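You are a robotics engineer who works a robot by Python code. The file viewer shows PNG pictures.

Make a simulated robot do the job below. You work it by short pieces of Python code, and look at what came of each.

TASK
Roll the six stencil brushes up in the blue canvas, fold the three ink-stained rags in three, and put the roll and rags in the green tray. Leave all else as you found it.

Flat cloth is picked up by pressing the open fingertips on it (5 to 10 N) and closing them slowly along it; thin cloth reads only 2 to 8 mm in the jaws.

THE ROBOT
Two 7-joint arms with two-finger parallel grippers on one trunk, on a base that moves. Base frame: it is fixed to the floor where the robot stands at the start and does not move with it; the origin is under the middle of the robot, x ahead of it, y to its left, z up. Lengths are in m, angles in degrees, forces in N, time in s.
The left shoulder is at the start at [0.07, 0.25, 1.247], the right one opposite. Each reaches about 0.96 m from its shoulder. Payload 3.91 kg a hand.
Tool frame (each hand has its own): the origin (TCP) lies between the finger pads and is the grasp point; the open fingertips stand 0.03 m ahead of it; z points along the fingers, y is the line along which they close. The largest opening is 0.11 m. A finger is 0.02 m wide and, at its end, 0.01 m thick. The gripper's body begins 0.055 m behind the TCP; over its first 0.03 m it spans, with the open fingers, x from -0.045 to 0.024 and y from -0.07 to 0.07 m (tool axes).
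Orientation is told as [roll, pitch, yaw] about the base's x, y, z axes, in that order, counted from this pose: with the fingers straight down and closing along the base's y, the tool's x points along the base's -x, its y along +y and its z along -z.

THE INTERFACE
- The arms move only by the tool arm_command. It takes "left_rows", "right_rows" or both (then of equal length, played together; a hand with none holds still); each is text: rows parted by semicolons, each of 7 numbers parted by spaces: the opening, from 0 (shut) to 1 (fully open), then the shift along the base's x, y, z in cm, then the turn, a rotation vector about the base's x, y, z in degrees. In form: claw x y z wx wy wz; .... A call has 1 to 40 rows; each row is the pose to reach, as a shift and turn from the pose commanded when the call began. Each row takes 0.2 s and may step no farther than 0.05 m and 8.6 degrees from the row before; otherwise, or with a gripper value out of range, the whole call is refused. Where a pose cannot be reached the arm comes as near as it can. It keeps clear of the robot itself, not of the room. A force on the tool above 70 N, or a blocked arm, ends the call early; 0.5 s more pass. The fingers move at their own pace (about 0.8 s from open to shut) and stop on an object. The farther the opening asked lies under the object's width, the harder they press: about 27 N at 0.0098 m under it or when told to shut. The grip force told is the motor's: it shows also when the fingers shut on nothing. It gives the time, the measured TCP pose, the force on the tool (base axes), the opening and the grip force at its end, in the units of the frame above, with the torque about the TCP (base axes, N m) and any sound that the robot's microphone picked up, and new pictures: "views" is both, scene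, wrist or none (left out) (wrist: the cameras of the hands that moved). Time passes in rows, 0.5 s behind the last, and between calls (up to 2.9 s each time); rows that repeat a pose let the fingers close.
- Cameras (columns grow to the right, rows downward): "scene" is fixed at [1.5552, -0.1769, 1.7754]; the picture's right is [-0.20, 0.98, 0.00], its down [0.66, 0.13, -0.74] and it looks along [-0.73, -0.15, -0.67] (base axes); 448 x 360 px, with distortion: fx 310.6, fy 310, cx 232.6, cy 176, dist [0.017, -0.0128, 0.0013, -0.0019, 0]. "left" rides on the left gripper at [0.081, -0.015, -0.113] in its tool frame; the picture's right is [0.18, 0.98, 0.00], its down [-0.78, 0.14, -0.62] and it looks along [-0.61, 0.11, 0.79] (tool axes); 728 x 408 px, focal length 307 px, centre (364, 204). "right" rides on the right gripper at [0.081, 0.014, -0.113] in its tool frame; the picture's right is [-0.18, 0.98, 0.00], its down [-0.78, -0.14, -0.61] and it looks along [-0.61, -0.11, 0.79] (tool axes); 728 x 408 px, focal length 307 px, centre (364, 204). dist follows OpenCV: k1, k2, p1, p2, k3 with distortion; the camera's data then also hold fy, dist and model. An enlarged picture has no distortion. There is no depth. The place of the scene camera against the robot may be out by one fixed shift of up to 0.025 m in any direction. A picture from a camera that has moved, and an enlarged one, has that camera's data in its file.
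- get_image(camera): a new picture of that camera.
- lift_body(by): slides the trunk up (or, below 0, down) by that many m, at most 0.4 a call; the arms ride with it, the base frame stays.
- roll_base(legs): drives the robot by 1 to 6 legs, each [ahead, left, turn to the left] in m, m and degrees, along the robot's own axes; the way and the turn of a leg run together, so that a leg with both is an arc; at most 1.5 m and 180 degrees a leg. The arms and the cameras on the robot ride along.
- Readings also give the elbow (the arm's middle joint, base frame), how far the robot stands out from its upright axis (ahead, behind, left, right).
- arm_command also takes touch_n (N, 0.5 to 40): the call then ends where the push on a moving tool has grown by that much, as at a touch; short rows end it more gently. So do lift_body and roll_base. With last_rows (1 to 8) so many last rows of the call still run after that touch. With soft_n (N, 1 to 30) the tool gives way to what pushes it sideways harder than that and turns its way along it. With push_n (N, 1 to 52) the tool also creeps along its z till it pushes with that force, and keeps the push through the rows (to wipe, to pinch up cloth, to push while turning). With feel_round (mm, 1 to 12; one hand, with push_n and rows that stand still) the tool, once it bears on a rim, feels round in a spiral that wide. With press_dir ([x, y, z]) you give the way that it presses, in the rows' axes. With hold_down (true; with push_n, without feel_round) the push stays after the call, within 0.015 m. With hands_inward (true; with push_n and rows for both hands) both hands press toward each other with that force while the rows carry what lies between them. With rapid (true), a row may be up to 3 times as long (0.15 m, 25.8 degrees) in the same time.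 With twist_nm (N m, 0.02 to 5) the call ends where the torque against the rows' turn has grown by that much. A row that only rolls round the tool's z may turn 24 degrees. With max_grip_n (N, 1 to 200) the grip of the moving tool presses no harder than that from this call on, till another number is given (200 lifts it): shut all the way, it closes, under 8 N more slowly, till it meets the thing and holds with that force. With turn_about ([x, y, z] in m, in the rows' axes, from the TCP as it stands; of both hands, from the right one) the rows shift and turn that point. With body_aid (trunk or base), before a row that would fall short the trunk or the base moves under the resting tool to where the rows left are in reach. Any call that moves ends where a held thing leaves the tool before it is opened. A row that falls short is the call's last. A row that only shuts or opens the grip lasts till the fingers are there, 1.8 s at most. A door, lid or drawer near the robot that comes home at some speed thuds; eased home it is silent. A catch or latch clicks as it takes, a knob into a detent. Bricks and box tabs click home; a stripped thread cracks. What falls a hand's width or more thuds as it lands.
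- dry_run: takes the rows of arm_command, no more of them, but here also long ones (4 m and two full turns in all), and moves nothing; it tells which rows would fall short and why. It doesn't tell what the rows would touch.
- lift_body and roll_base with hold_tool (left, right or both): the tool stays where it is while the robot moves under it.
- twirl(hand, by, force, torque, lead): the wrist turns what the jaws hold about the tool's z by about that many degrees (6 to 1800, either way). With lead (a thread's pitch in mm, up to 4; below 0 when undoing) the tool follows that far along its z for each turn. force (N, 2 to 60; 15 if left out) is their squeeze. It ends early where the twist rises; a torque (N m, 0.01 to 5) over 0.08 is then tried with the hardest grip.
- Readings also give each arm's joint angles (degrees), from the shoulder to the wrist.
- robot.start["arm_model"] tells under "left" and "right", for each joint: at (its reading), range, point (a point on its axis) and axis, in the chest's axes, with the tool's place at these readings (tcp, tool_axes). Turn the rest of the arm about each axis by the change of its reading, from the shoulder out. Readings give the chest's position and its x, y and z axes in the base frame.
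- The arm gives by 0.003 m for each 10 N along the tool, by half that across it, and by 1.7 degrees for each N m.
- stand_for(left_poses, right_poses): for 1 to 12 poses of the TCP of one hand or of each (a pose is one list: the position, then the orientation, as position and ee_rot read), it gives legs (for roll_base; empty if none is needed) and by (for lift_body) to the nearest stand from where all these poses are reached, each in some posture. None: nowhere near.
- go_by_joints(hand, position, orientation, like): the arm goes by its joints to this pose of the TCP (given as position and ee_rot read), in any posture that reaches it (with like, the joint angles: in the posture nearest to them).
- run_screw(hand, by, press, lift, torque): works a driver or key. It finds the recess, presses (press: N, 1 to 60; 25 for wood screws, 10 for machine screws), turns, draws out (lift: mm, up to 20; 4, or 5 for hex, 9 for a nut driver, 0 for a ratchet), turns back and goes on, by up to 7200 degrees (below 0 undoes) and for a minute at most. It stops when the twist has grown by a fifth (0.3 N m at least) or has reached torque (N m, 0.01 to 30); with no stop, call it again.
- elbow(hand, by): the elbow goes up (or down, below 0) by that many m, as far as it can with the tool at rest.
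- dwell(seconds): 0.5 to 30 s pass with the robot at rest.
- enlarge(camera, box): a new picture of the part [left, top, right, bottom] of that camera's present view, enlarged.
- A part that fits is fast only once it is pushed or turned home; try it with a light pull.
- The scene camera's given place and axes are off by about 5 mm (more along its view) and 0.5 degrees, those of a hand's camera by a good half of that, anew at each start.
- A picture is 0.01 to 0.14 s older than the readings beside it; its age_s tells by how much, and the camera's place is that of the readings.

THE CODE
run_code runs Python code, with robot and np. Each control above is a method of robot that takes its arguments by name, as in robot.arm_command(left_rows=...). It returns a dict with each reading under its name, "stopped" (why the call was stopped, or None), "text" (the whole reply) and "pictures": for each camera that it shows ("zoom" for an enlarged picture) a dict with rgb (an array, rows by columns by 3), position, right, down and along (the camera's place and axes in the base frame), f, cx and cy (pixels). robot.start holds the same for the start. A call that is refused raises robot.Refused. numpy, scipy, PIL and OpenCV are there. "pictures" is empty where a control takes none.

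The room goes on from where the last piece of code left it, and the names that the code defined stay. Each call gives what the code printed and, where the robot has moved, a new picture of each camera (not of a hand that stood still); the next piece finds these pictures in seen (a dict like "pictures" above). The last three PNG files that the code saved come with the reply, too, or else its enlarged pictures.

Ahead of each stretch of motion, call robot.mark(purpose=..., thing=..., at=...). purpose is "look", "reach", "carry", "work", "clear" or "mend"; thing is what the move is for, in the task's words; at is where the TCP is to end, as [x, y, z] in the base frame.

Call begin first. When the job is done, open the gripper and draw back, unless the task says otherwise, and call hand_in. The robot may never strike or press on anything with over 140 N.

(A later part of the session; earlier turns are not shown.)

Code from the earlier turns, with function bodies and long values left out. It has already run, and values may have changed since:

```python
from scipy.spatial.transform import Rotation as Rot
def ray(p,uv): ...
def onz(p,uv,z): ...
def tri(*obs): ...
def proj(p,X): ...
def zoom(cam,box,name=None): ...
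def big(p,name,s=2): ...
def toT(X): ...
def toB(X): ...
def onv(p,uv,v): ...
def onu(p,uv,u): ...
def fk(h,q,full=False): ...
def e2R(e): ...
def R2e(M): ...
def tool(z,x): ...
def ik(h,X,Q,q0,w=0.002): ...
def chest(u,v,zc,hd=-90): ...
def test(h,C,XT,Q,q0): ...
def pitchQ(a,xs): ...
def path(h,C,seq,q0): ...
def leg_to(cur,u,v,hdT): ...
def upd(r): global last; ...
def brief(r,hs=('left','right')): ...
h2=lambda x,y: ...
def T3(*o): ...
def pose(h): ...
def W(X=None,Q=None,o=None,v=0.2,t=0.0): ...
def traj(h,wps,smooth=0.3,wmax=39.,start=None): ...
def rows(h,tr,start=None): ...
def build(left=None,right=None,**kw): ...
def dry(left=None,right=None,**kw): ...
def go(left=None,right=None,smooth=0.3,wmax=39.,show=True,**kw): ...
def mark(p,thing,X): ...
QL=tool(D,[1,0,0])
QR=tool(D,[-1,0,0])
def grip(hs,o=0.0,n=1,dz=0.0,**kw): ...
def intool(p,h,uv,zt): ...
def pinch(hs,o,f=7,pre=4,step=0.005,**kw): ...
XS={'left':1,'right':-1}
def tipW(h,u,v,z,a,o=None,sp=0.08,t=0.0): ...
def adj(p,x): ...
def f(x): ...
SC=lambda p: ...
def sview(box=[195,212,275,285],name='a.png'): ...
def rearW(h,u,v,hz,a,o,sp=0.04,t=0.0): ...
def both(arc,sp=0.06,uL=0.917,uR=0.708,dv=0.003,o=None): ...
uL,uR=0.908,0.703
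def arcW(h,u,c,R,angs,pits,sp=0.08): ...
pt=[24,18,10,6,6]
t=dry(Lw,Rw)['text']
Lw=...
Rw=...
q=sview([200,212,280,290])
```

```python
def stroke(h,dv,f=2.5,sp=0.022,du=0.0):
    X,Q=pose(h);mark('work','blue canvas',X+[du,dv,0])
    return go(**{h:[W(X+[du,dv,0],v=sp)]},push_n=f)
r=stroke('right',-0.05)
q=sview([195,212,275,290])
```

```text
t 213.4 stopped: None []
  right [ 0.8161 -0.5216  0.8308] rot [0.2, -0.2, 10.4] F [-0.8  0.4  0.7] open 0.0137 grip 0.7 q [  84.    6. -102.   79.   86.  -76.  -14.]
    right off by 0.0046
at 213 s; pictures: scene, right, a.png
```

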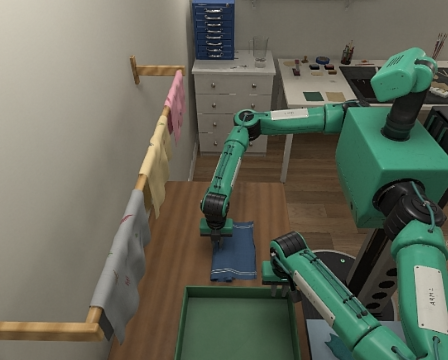

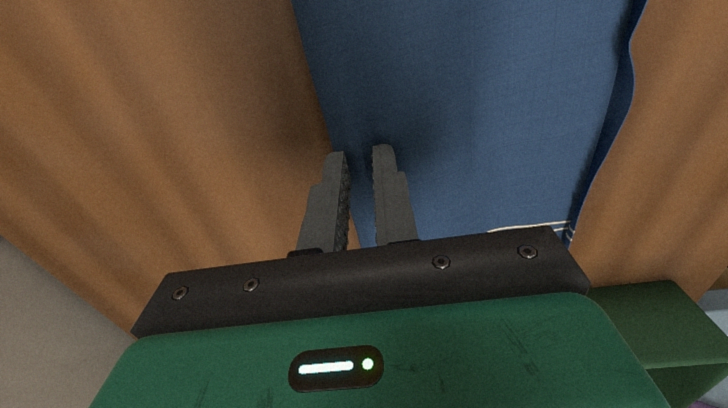

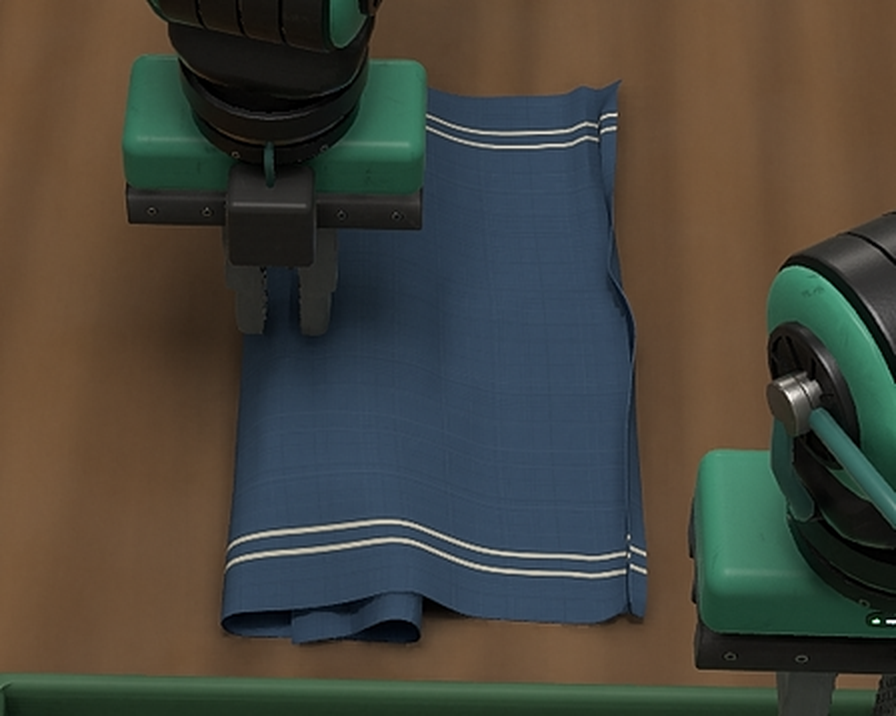

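```python
print('lip',[toT(onz(q,h2(*a),0.781)).round(3) for a in [(600,130),(612,260),(630,420),(629,560)]],'front',[toT(onz(q,h2(*a),0.787)).round(3) for a in [(243,350),(226,560)]])
mark('reach','blue canvas',[0.703,-0.388,0.835])
Rw=[W([0.816,-0.52,0.858],v=0.1),W([0.712,-0.40,0.855],o=0.03,v=0.16),W([0.703,-0.389,0.835],v=0.06)]
Lw=[W(t=0.4),W([0.94,-0.36,0.89],o=0.03),W([0.912,-0.378,0.85],v=0.14),W([0.91,-0.38,0.835],v=0.06)]
r=go(Lw,Rw)
```

```text
lip [array([ 0.704, -0.391,  0.781]), array([ 0.773, -0.388,  0.781]), array([ 0.851, -0.383,  0.781]), array([ 0.914, -0.386,  0.781])] front [array([ 0.825, -0.54 ,  0.787]), array([ 0.92 , -0.541,  0.787])]
t 215.9 stopped: None []
  left [ 0.9095 -0.3804  0.8352] rot [0.0, 0.4, -169.3] F [ 0.7 -0.3 -0.3] open 0.0304 grip 0.0 q [  85.   45. -107.  124.   75.  -76.  -10.]
  right [ 0.7027 -0.3896  0.835 ] rot [0.2, 0.1, 10.4] F [-0.5 -0.5  0.2] open 0.0296 grip 0.2 q [  85.   24. -105.  114.   78.  -76.    4.]
at 216 s; pictures: scene, right, left
```

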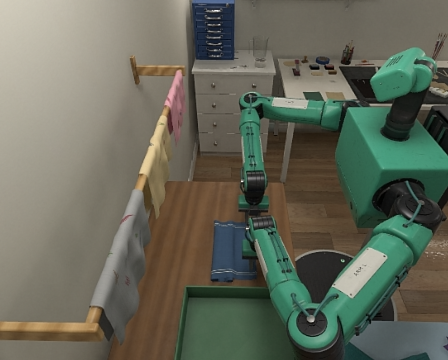

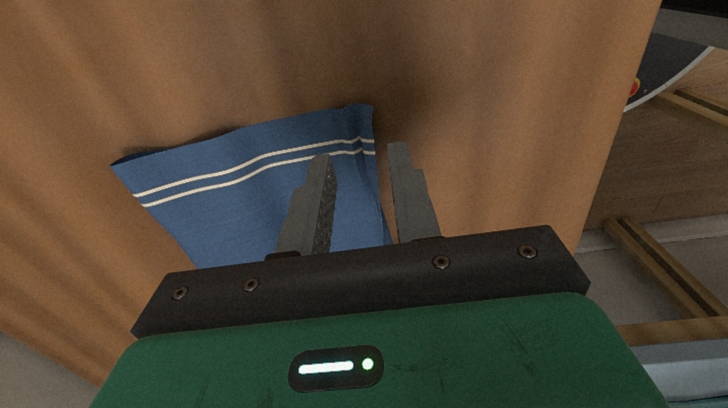

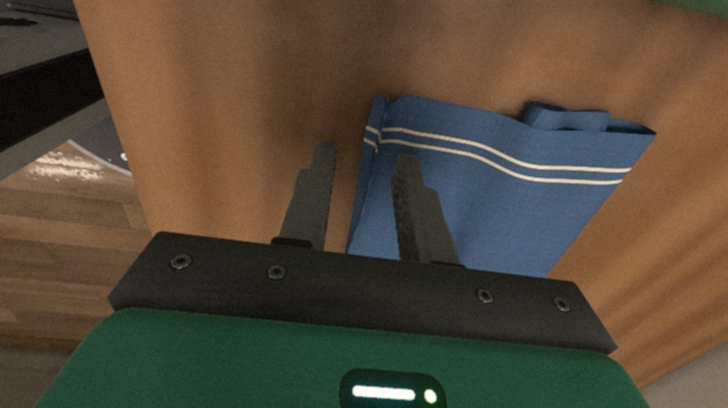

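```python
fR=toT(onz(seen['right'],(135,198),0.787));fL=toT(onz(seen['left'],(628,172),0.787));print(fR,fL)
uL,uR=0.91,0.703
mark('work','blue canvas',[uR,-0.39,0.808])
r=go([W([uL,-0.386,0.82],o=0.026,v=0.05),W([uL,-0.386,0.809],v=0.025)],[W([uR,-0.391,0.82],o=0.026,v=0.05),W([uR,-0.391,0.8078],v=0.025)],show=False)
r=pinch(['left','right'],0.026,f=5,pre=2,step=0.009)
if min(r['left_opening'],r['right_opening'])>0.0012:
    RL=(-0.386-(fL[1]+0.013))+0.002;RR=(-0.391-(fR[1]+0.013))+0.002;print(RL,RR)
    Lw=arcW('left',uL,(-0.526,0.792),RL-0.002,[176,155,130,105],[3,10,18,26])+[tipW('left',uL,-0.512,0.792+RL+0.016,28,sp=0.04)]
    Rw=arcW('right',uR,(-0.528,0.792),RR-0.002,[176,155,130,105],[3,10,18,26])+[tipW('right',uR,-0.514,0.792+RR+0.016,28,sp=0.04)]
    mark('work','blue canvas',Rw[-1]['X'])
    r=go(Lw,Rw)
    q=sview([200,222,255,290])
    zr=zoom('right',[380,20,580,240],'b.png');zl=zoom('left',[150,0,350,250],'c.png')
```

```text
[ 0.7128 -0.5424  0.787 ] [ 0.9209 -0.5441  0.787 ]
t 220.4 stopped: None []
  left [ 0.9097 -0.3858  0.8083] rot [0.5, 0.4, -169.4] F [ 0.  -0.4  4.4] open 0.0023 grip 16.8 q [  82.   44. -108.  121.   72.  -74.  -10.]
  right [ 0.7029 -0.3907  0.8071] rot [-0.2, 0.0, 10.5] F [ 0.1 -0.5  4.2] open 0.0023 grip 16.5 q [  83.   23. -107.  113.   75.  -74.    4.]
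0.1470748922797228 0.14037716151367108
t 224.3 stopped: None []
  left [ 0.9108 -0.4982  0.98  ] rot [27.7, -0.4, -169.2] F [ 0.5 -0.1 -0.5] open 0.0023 grip 16.4 q [ 97.  46. -99. 123.  64. -77. -10.]
  right [ 0.703  -0.5005  0.9728] rot [-27.9, 0.0, 11.0] F [-0.6 -0.3  0.4] open 0.0023 grip 16.7 q [  99.   25. -102.  115.   66.  -80.    5.]
at 225 s; pictures: scene, right, left, a.png, b.png, c.png
```

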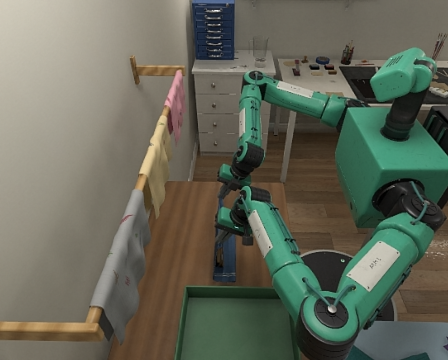

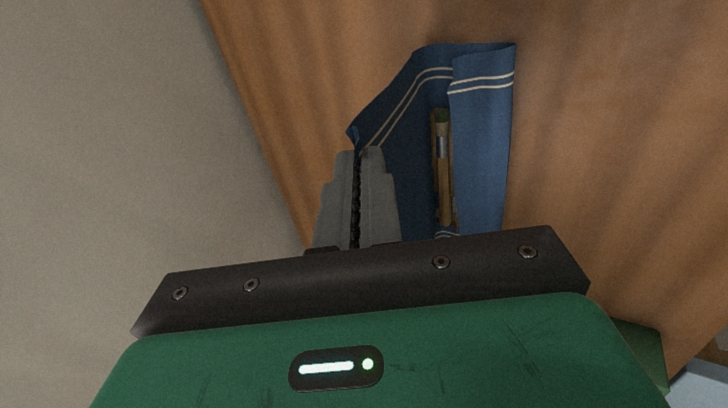

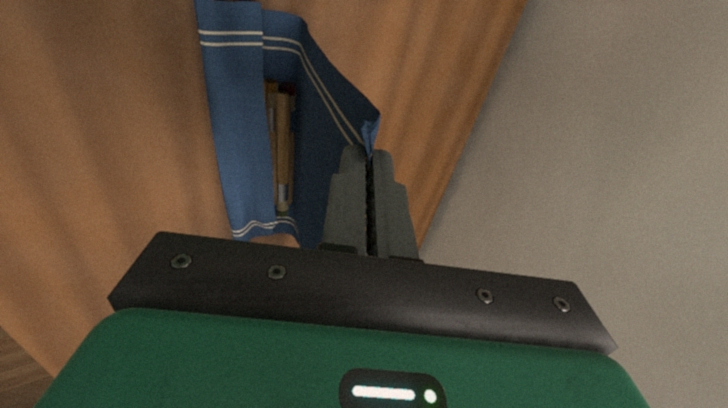

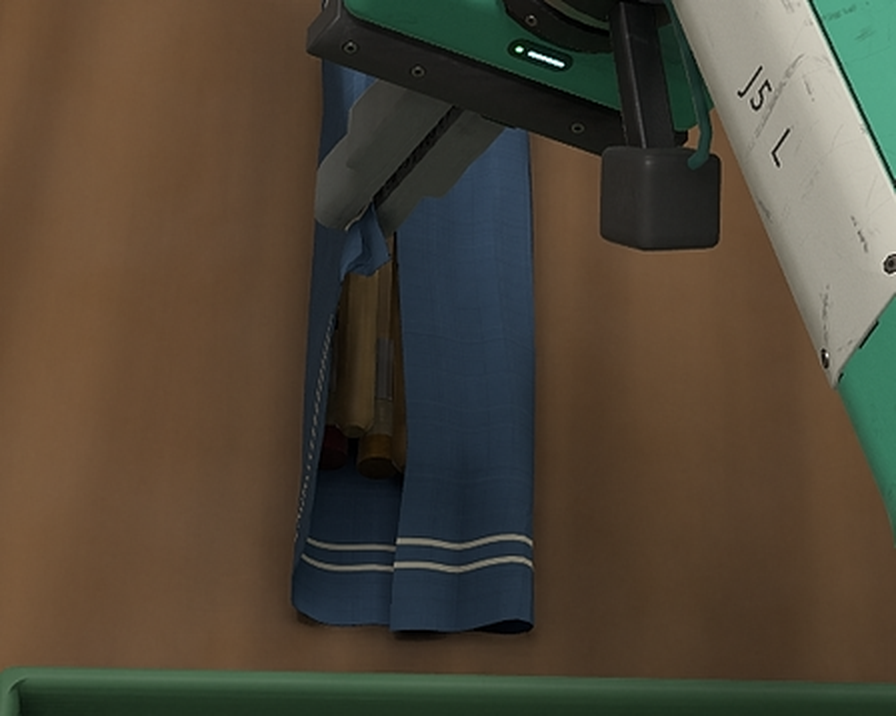

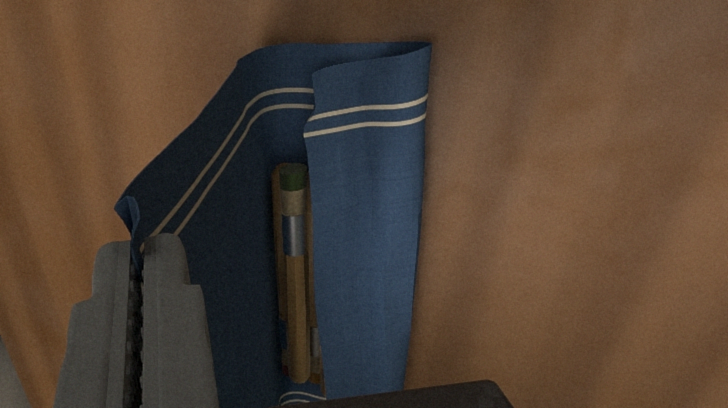

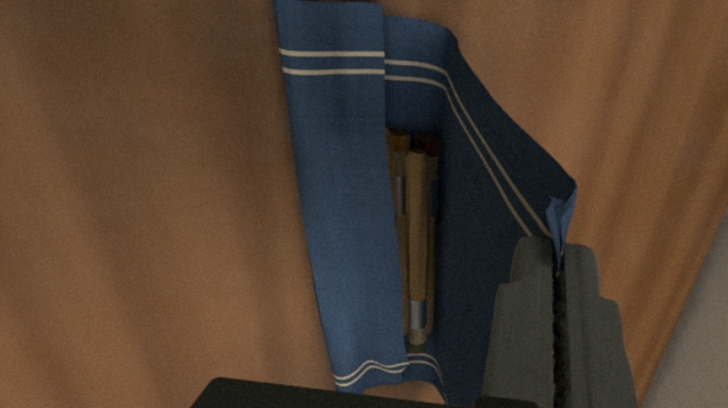

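```python
Lw=[tipW('left',uL,-0.494,0.974,28,sp=0.03)];Rw=[tipW('right',uR,-0.496,0.966,28,sp=0.03)]
mark('work','blue canvas',Rw[-1]['X'])
r=go(Lw,Rw)
q=sview([200,222,255,290])
zr=zoom('right',[380,20,580,240],'b.png');zl=zoom('left',[150,0,350,250],'c.png')
```

```text
t 226.4 stopped: None []
  left [ 0.9093 -0.48    1.0003] rot [28.1, 0.1, -169.2] F [ 0.6 -0.4 -0.4] open 0.0023 grip 16.4 q [ 99.  47. -98. 126.  66. -80.  -9.]
  right [ 0.7027 -0.4815  0.9929] rot [-27.9, 0.0, 11.0] F [-0.6 -0.8  0.3] open 0.0023 grip 16.6 q [ 101.   25. -100.  118.   68.  -83.    6.]
at 227 s; pictures: scene, right, left, a.png, b.png, c.png
```

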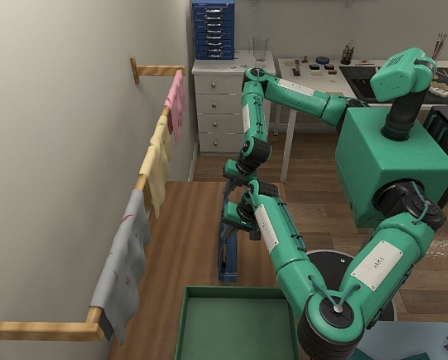

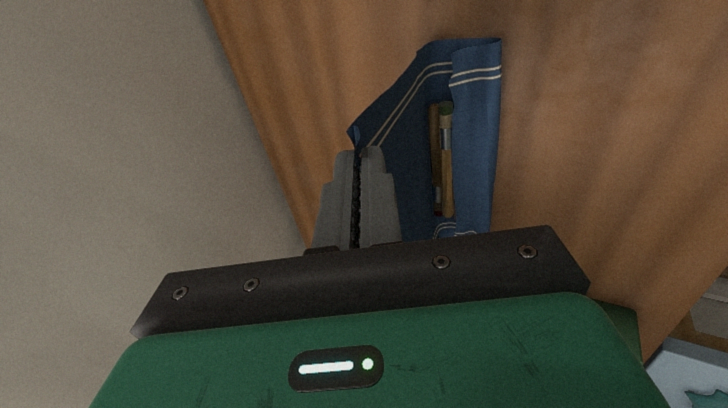

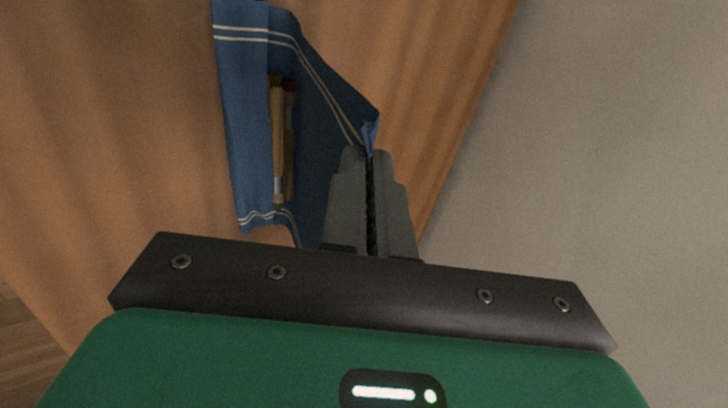

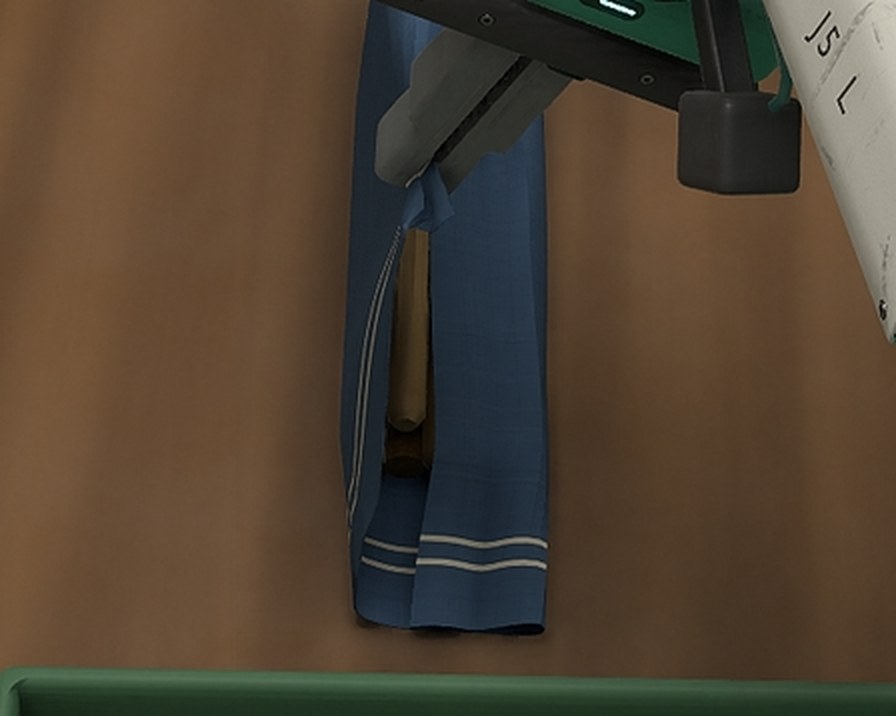

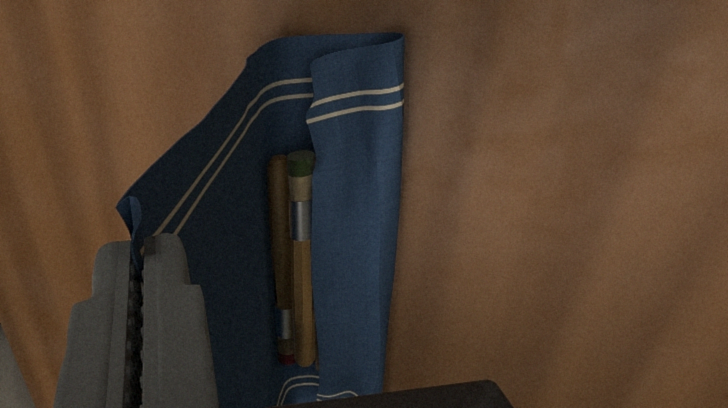

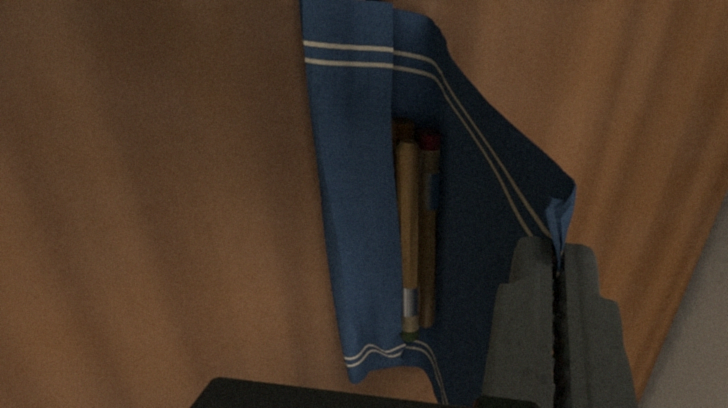

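```python
pt=[24,18,10,6,6]
Lw=arcW('left',uL,(-0.506,0.805),0.169,[110,127,144,160,174],pt,sp=0.09)+[tipW('left',uL,-0.352,0.787,12,sp=0.05)]
Rw=arcW('right',uR,(-0.508,0.805),0.161,[110,127,144,160,174],pt,sp=0.086)+[tipW('right',uR,-0.362,0.786,12,sp=0.05)]
mark('work','blue canvas',Rw[-1]['X'])
r=go(Lw,Rw)
q=sview([200,212,280,290])
def leanQ(h,a,lean):
    "pitch a about u, after leaning the hand's top outward by lean"
    s=XS[h];l=np.radians(lean);z=np.array([-s*np.sin(l),0,-np.cos(l)])
    z=Rot.from_euler('x',-a,degrees=True).apply(z);return tool(z,[s,0,0])
def leanW(h,u,v,z,a,lean,o=None,sp=0.08,t=0.0):
    Q=leanQ(h,a,lean);return W(np.array([u,v,z])-0.03*toT(Q[:,2]),Q,o,v=sp,t=t)
print(toT(leanQ('left',30,0)[:,2]),toT(pitchQ(30,1)[:,2]))
for du,ln in [(0.045,20),(0.045,15),(0.04,20)]:
    print(du,ln);dry([leanW('left',0.817+du,-0.485,0.83,0,ln,0.08),leanW('left',0.817+du,-0.485,0.785,0,ln)],[leanW('right',0.817-du,-0.485,0.83,0,ln,0.08),leanW('right',0.817-du,-0.485,0.785,0,ln)])
```

```text
t 230.7 stopped: None []
  left [ 0.91   -0.3451  0.8159] rot [11.7, 0.1, -169.2] F [ 0.1 -0.3 -0.4] open 0.0023 grip 16.8 q [  80.   47. -110.  133.   54.  -76.    3.]
  right [ 0.7025 -0.355   0.8151] rot [-12.1, -0.2, 10.7] F [-0.6 -0.4  0.5] open 0.0023 grip 16.0 q [  83.   22. -111.  124.   60.  -78.   19.]
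[-0.    -0.5   -0.866] [-0.    -0.5   -0.866]
0.045 20
14 rows: every row is in reach
0.045 15
14 rows: every row is in reach
0.04 20
14 rows: every row is in reach
at 231 s; pictures: scene, right, left, a.png
```

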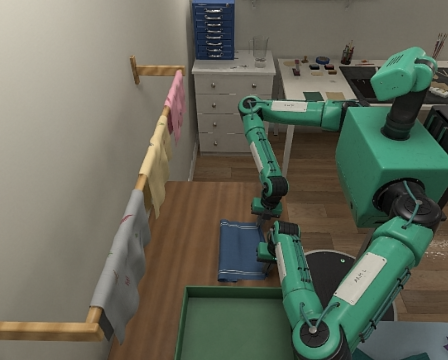

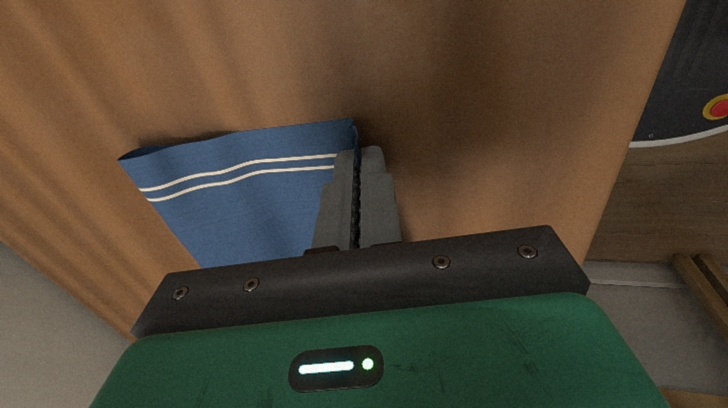

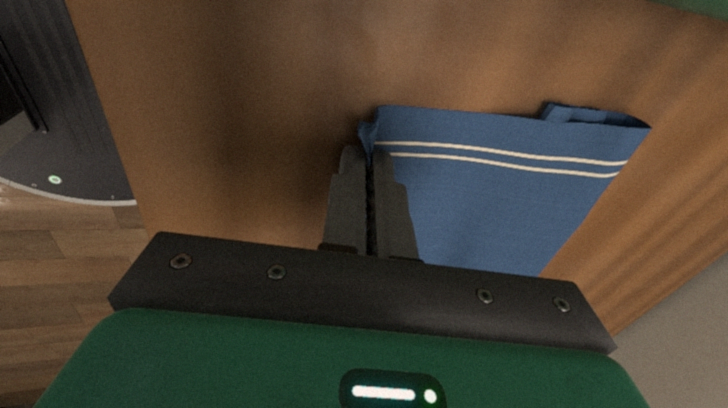

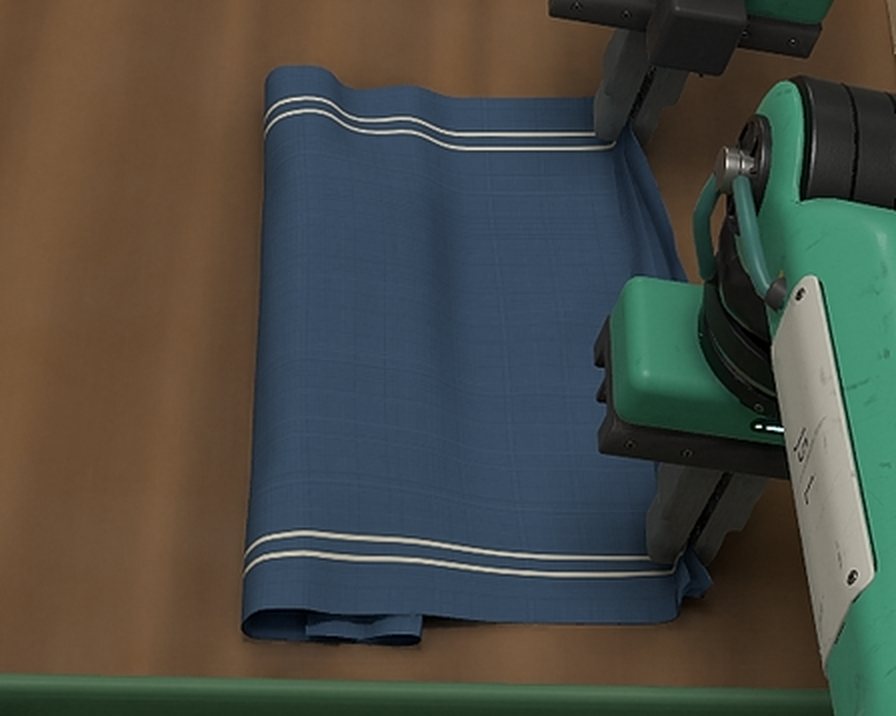

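```python
UM=0.817;DU=0.045;LN=18
def two(f): return [f('left',UM+DU),f('right',UM-DU)]
mark('reach','blue canvas',[UM-DU,-0.482,0.812])
Lw=[tipW('left',uL,-0.352,0.788,12,o=0.016,t=0.6),tipW('left',uL,-0.345,0.825,8,o=0.02,sp=0.07),leanW('left',UM+DU+0.015,-0.44,0.838,0,12,0.07,sp=0.12),leanW('left',UM+DU,-0.482,0.822,0,LN,0.084,sp=0.08),leanW('left',UM+DU,-0.482,0.7835,0,LN,sp=0.04)]
Rw=[tipW('right',uR,-0.362,0.787,12,o=0.016,t=0.6),tipW('right',uR,-0.355,0.825,8,o=0.02,sp=0.07),leanW('right',UM-DU-0.015,-0.44,0.838,0,12,0.07,sp=0.12),leanW('right',UM-DU,-0.482,0.822,0,LN,0.084,sp=0.08),leanW('right',UM-DU,-0.482,0.7825,0,LN,sp=0.04)]
r=go(Lw,Rw,max_grip_n=14)
mark('work','blue canvas',pose('right')[0])
w={h:[(pose(h)[0],pose(h)[1],o) for o in (0.068,0.056,0.046,0.036,0.022,0.022)] for h in XS}
r=go(**w)
q=sview([200,212,280,290])
```

```text
t 235.2 stopped: None []
  left [ 0.8717 -0.4821  0.8121] rot [0.0, -18.0, -169.1] F [ 0.9 -0.2  0. ] open 0.0825 grip 0.1 q [  78.   42. -100.  105.   86.  -60.  -30.]
  right [ 0.7638 -0.4829  0.8113] rot [0.1, -17.8, 10.8] F [-0.6 -0.5  0.3] open 0.0828 grip 0.0 q [ 78.  22. -99.  97.  81. -61. -13.]
t 238.1 stopped: None []
  left [ 0.8718 -0.482   0.8127] rot [0.2, -18.0, -169.1] F [ 1.7 -1.8 -0.3] open 0.0566 grip 12.3 q [  79.   42. -100.  105.   86.  -60.  -29.]
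  right [ 0.7635 -0.4817  0.8111] rot [0.1, -17.7, 11.0] F [-1.3  2.8  2.2] open 0.0562 grip 13.8 q [ 78.  22. -99.  97.  81. -61. -13.]
at 238 s; pictures: scene, right, left, a.png
```

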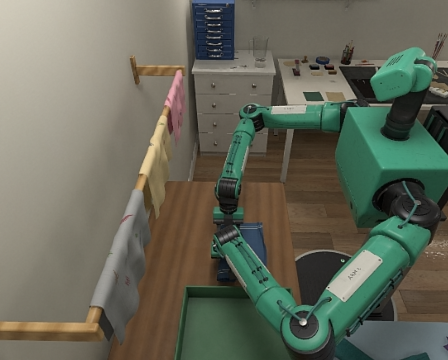

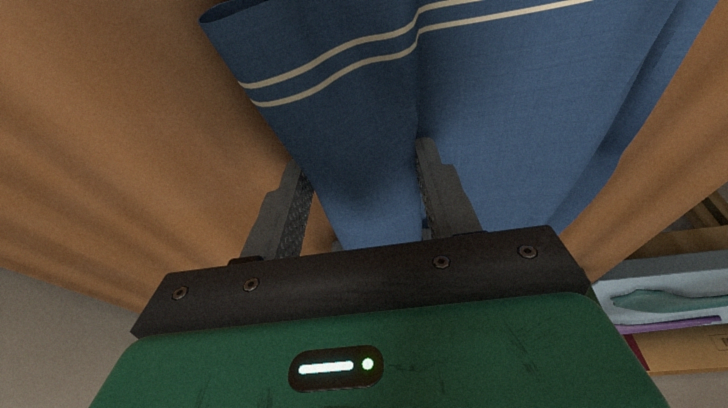

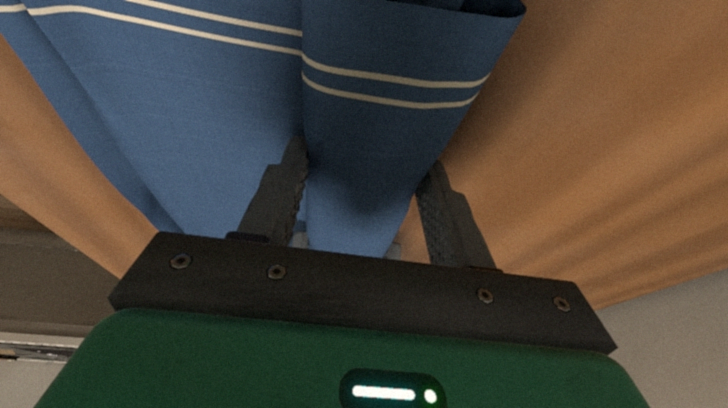

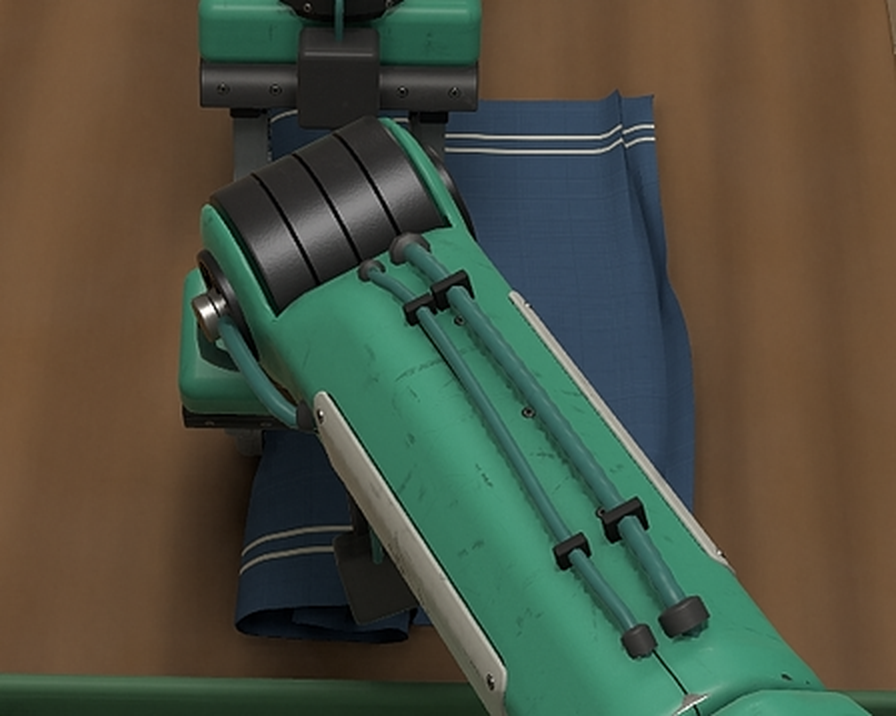

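```python
r=go(**{h:[(pose(h)[0],pose(h)[1],0.063)] for h in XS},show=False)
mark('work','blue canvas',pose('right')[0]-[0,0,0.005])
r=go(**{h:[W(pose(h)[0]-[0,0,0.0065],v=0.008)] for h in XS},touch_n=2.5)
r=go(**{h:[(pose(h)[0]+[0,0,0.0005],pose(h)[1],o) for o in (0.02,0.02)] for h in XS},max_grip_n=22)
q=sview([200,212,280,290])
```

```text
t 243.7 stopped: stopped in row 4 (left hand): the force on the tool changed by as much as was asked; the commanded pose now lies on the row's line, as far along as the tool got []
  left [ 0.8717 -0.4823  0.8099] rot [0.4, -18.1, -169.1] F [ 0.8 -0.4 -0.1] open 0.0631 grip 0.0 q [  78.   42. -100.  105.   85.  -59.  -29.]
  right [ 0.7639 -0.4824  0.8088] rot [0.2, -17.6, 10.4] F [-0.7 -0.5  0.2] open 0.0631 grip 0.5 q [  78.   22. -100.   97.   81.  -60.  -13.]
    left off by 0.0046
    right off by 0.0042
t 244.8 stopped: None []
  left [ 0.8717 -0.485   0.8114] rot [0.4, -18.3, -168.8] F [ 1.  -4.9  0.9] open 0.0555 grip 19.6 q [ 78.  42. -99. 105.  86. -59. -29.]
  right [ 0.7635 -0.4841  0.8107] rot [-0.1, -17.6, 10.9] F [-1.7 -3.4  5.4] open 0.0562 grip 20.9 q [  78.   22. -100.   97.   81.  -60.  -13.]
at 245 s; pictures: scene, left, a.png
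```

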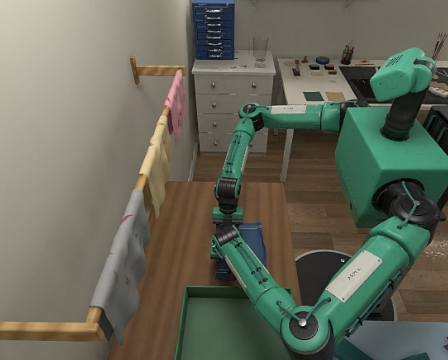

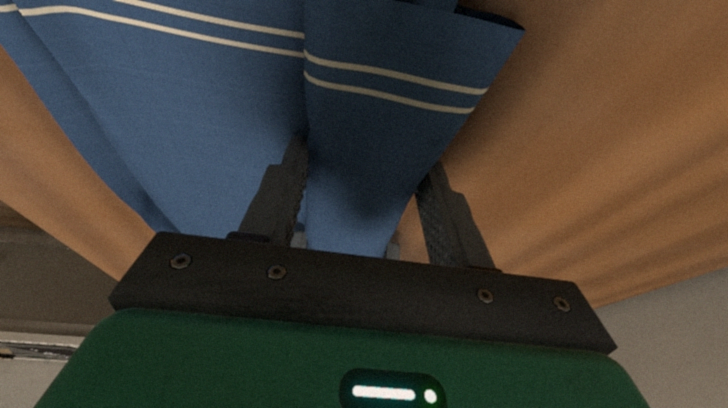

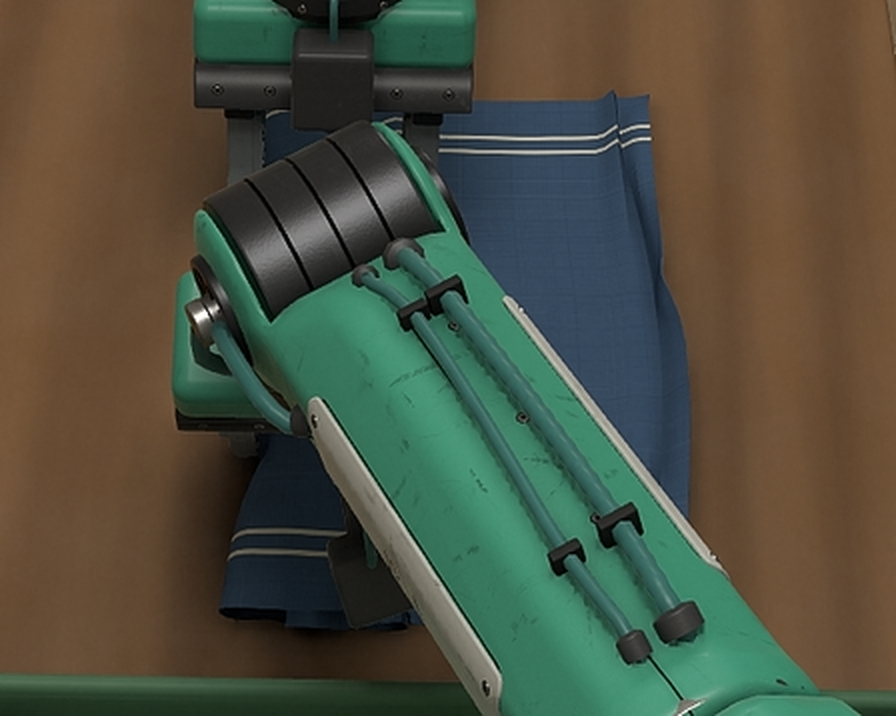

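```python
mark('reach','blue canvas',[0.71,-0.487,0.84])
Lw=[W(o=0.075,t=0.5),leanW('left',UM+DU+0.008,-0.486,0.83,0,14,0.095,sp=0.08),tipW('left',0.923,-0.488,0.825,0,sp=0.1)]
Rw=[W(o=0.075,t=0.5),leanW('right',UM-DU-0.008,-0.486,0.83,0,14,0.095,sp=0.08),tipW('right',0.709,-0.488,0.825,0,sp=0.1)]
r=go(Lw,Rw)
q=sview([200,212,280,290])
```

```text
t 248.4 stopped: None []
  left [ 0.9225 -0.4851  0.8539] rot [-0.4, 0.4, -169.7] F [ 0.2 -0.4 -0.1] open 0.0946 grip 0.0 q [  88.   42. -104.  107.   84.  -76.  -25.]
  right [ 0.709  -0.4862  0.8538] rot [0.0, -0.2, 10.6] F [-0.7 -0.4  0.5] open 0.0946 grip 0.1 q [  87.   22. -103.   99.   85.  -76.  -10.]
at 248 s; pictures: scene, right, left, a.png
```

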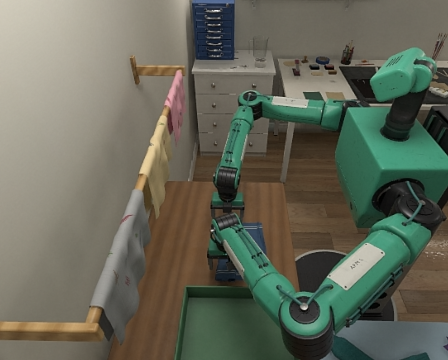

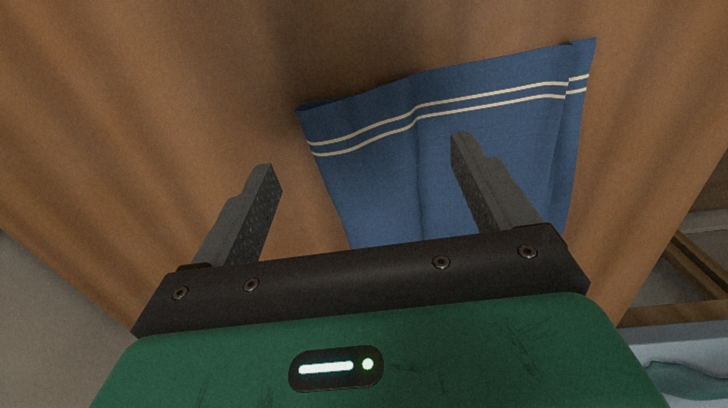

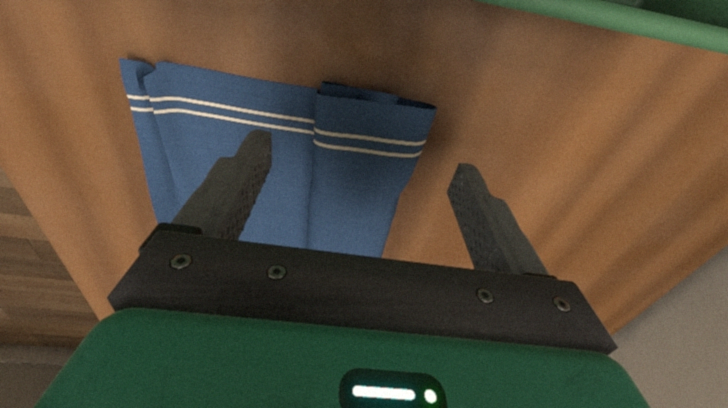

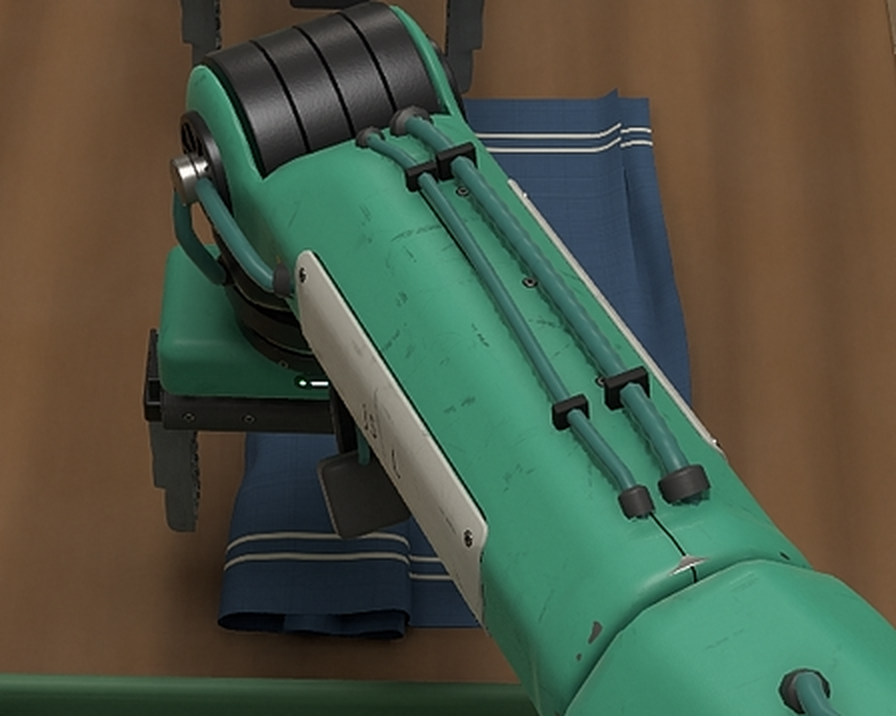

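```python
print(toT(onz(seen['left'],(425,145),0.79)),toT(onz(seen['left'],(314,135),0.785)),toT(onz(seen['right'],(311,150),0.79)),toT(onz(seen['right'],(416,115),0.785)))
mark('reach','the roll',[0.709,-0.489,0.8085])
r=go([W([0.922,-0.489,0.825],QL,0.09,v=0.06),W([0.922,-0.489,0.8095],v=0.03)],[W([0.709,-0.486,0.825],QR,0.09,v=0.06),W([0.709,-0.486,0.808],v=0.03)],show=False)
r=go(**{h:[(pose(h)[0],pose(h)[1],o) for o in (0.06,0.04,0.02,0.0,0.0)] for h in XS})
q=sview([200,212,280,290])
```

```text
[ 0.9222 -0.5243  0.79  ] [ 0.9146 -0.4539  0.785 ] [ 0.7155 -0.5208  0.79  ] [ 0.7066 -0.4523  0.785 ]
t 254.0 stopped: None []
  left [ 0.9219 -0.4893  0.8101] rot [0.1, -0.4, -169.3] F [-1.7 -0.3  2.1] open 0.0042 grip 25.5 q [  83.   41. -105.  104.   80.  -72.  -26.]
  right [ 0.7093 -0.4857  0.808 ] rot [0.3, 0.0, 10.8] F [ 1.2 -0.4  0.4] open 0.0049 grip 24.7 q [  83.   21. -104.   96.   81.  -74.  -11.]
at 254 s; pictures: scene, right, left, a.png
```

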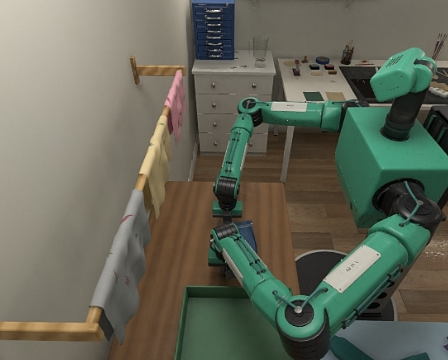

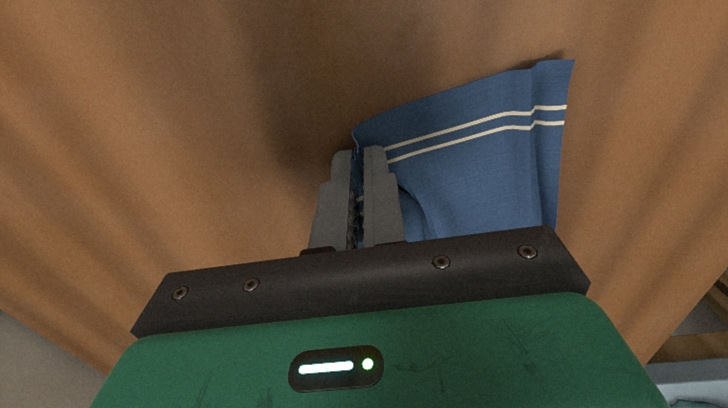

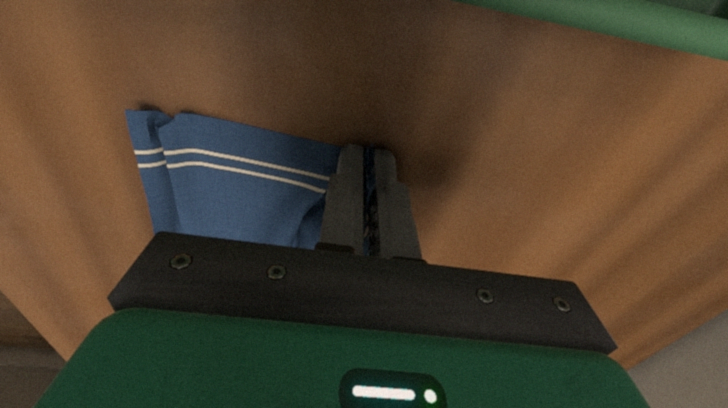

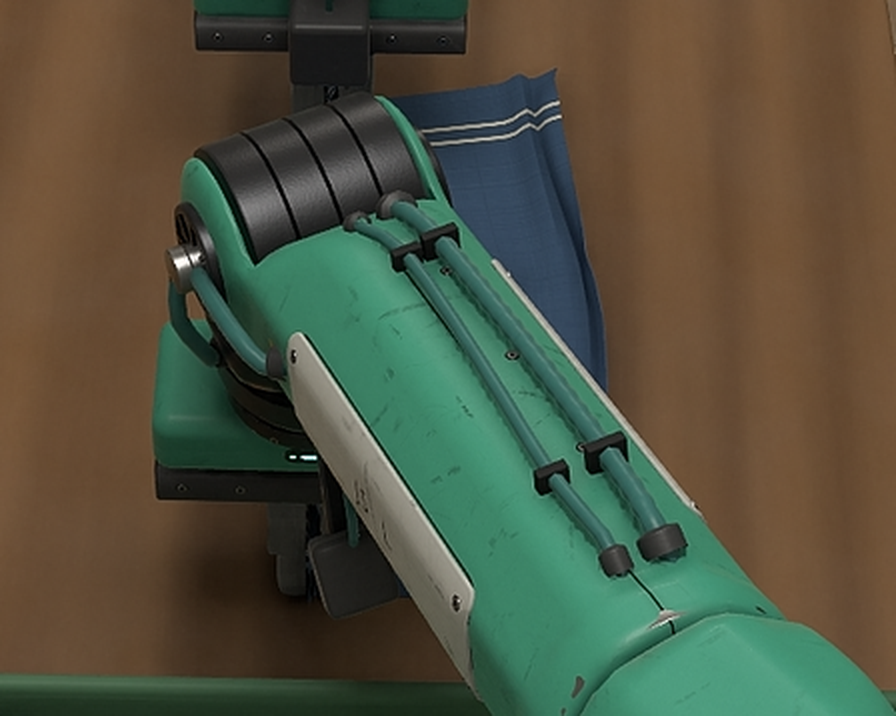

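```python
Lw=[tipW('left',0.920,-0.495,0.80,0,sp=0.035),tipW('left',0.935,-0.55,0.865,10,sp=0.08),tipW('left',0.945,-0.61,0.905,20,sp=0.08)]
Rw=[tipW('right',0.711,-0.492,0.7985,0,sp=0.035),tipW('right',0.726,-0.547,0.8635,10,sp=0.08),tipW('right',0.736,-0.607,0.9035,20,sp=0.08)]
mark('work','the roll',Rw[-1]['X'])
r=go(Lw,Rw)
q=sview([170,195,260,290])
```

```text
t 257.4 stopped: None []
  left [ 0.9456 -0.5994  0.9327] rot [20.2, 0.2, -168.8] F [-0.  -0.1 -0.5] open 0.0042 grip 25.4 q [  93.   42. -100.  100.   73.  -71.  -28.]
  right [ 0.7357 -0.5973  0.931 ] rot [-20.3, 0.1, 10.9] F [-0.7 -0.1 -0.2] open 0.0046 grip 23.2 q [  94.   17. -102.   90.   74.  -74.  -12.]
at 258 s; pictures: scene, right, left, a.png
```

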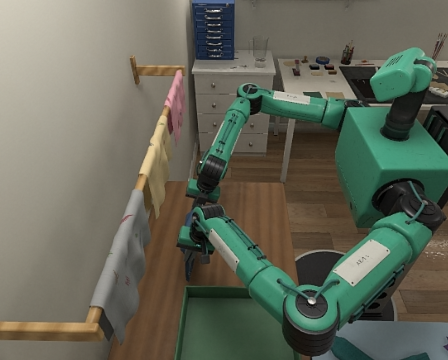

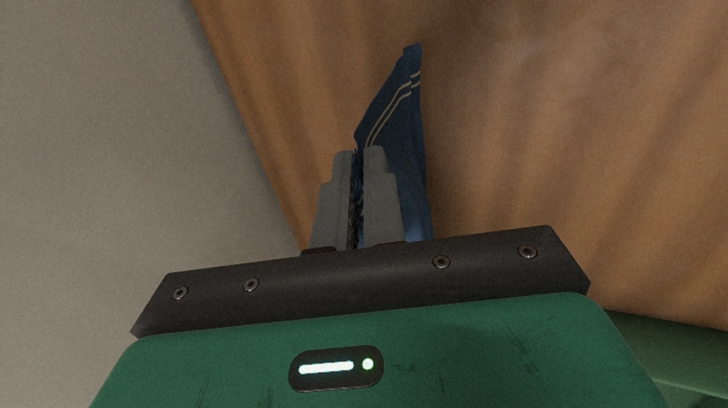

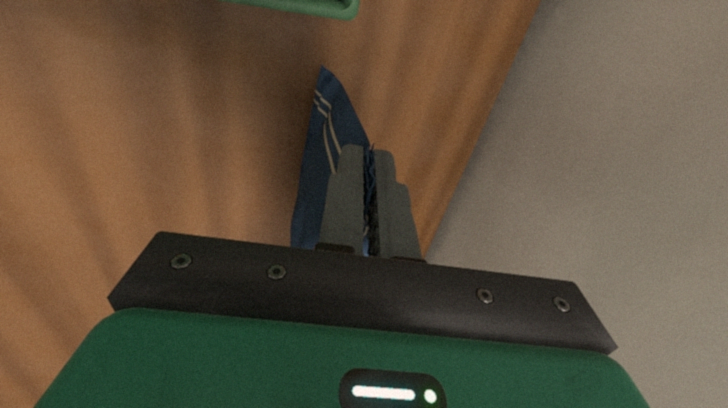

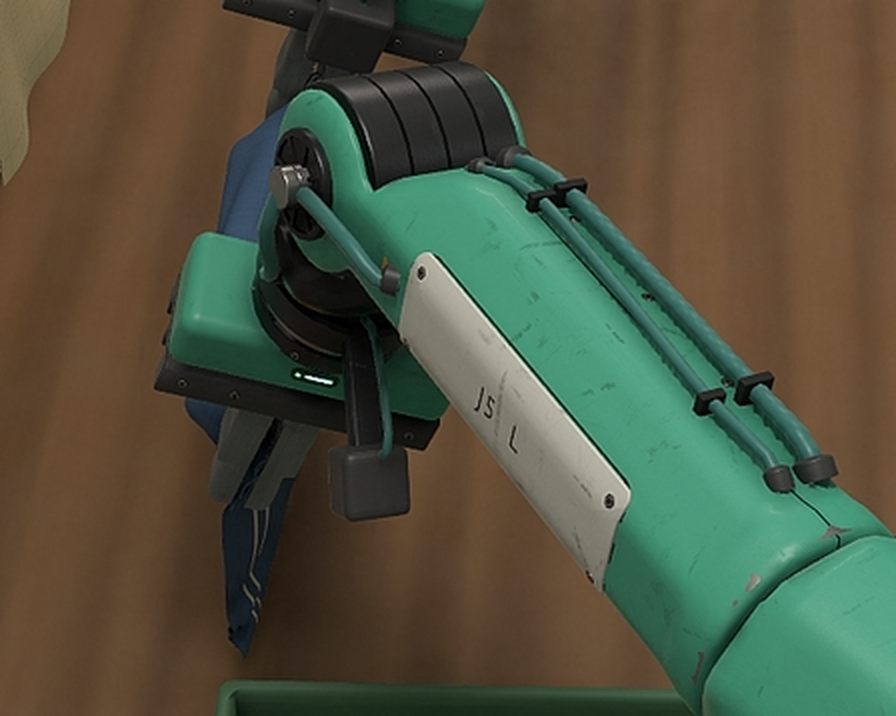

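```python
print('tail corner',*T3((seen['left'],(322,66)),(q,h2(245,658))))
print('tail mid',onu(seen['left'],(293,225),0.83),onu(seen['right'],(430,225),0.84))
arc=[(-0.604,0.884,17),(-0.578,0.855,12),(-0.545,0.825,6),(-0.512,0.80,2),(-0.497,0.785,0)]
Lw=[tipW('left',0.945,a[0]-0.0015,a[1],a[2],sp=0.06) for a in arc];Rw=[tipW('right',0.736,a[0]+0.0015,a[1]-0.0015,a[2],sp=0.06) for a in arc]
mark('work','the roll',Rw[-1]['X'])
r=go(Lw,Rw)
q=sview([185,205,275,295])
```

```text
tail corner [ 0.962  -0.6137  0.7963] [0.0014, 0.0014]
tail mid [ 0.83   -0.5915  0.8251] [ 0.84   -0.5894  0.8378]
t 261.4 stopped: None []
  left [ 0.9448 -0.4985  0.8154] rot [0.1, -0.2, -169.2] F [ 0.1 -0.7  0.5] open 0.0042 grip 25.3 q [  84.   43. -104.  103.   81.  -73.  -29.]
  right [ 0.7366 -0.4958  0.814 ] rot [0.1, 0.1, 10.7] F [-0.4 -0.5  0.6] open 0.0046 grip 23.2 q [  83.   17. -103.   93.   82.  -75.  -11.]
at 261 s; pictures: scene, right, left, a.png
```

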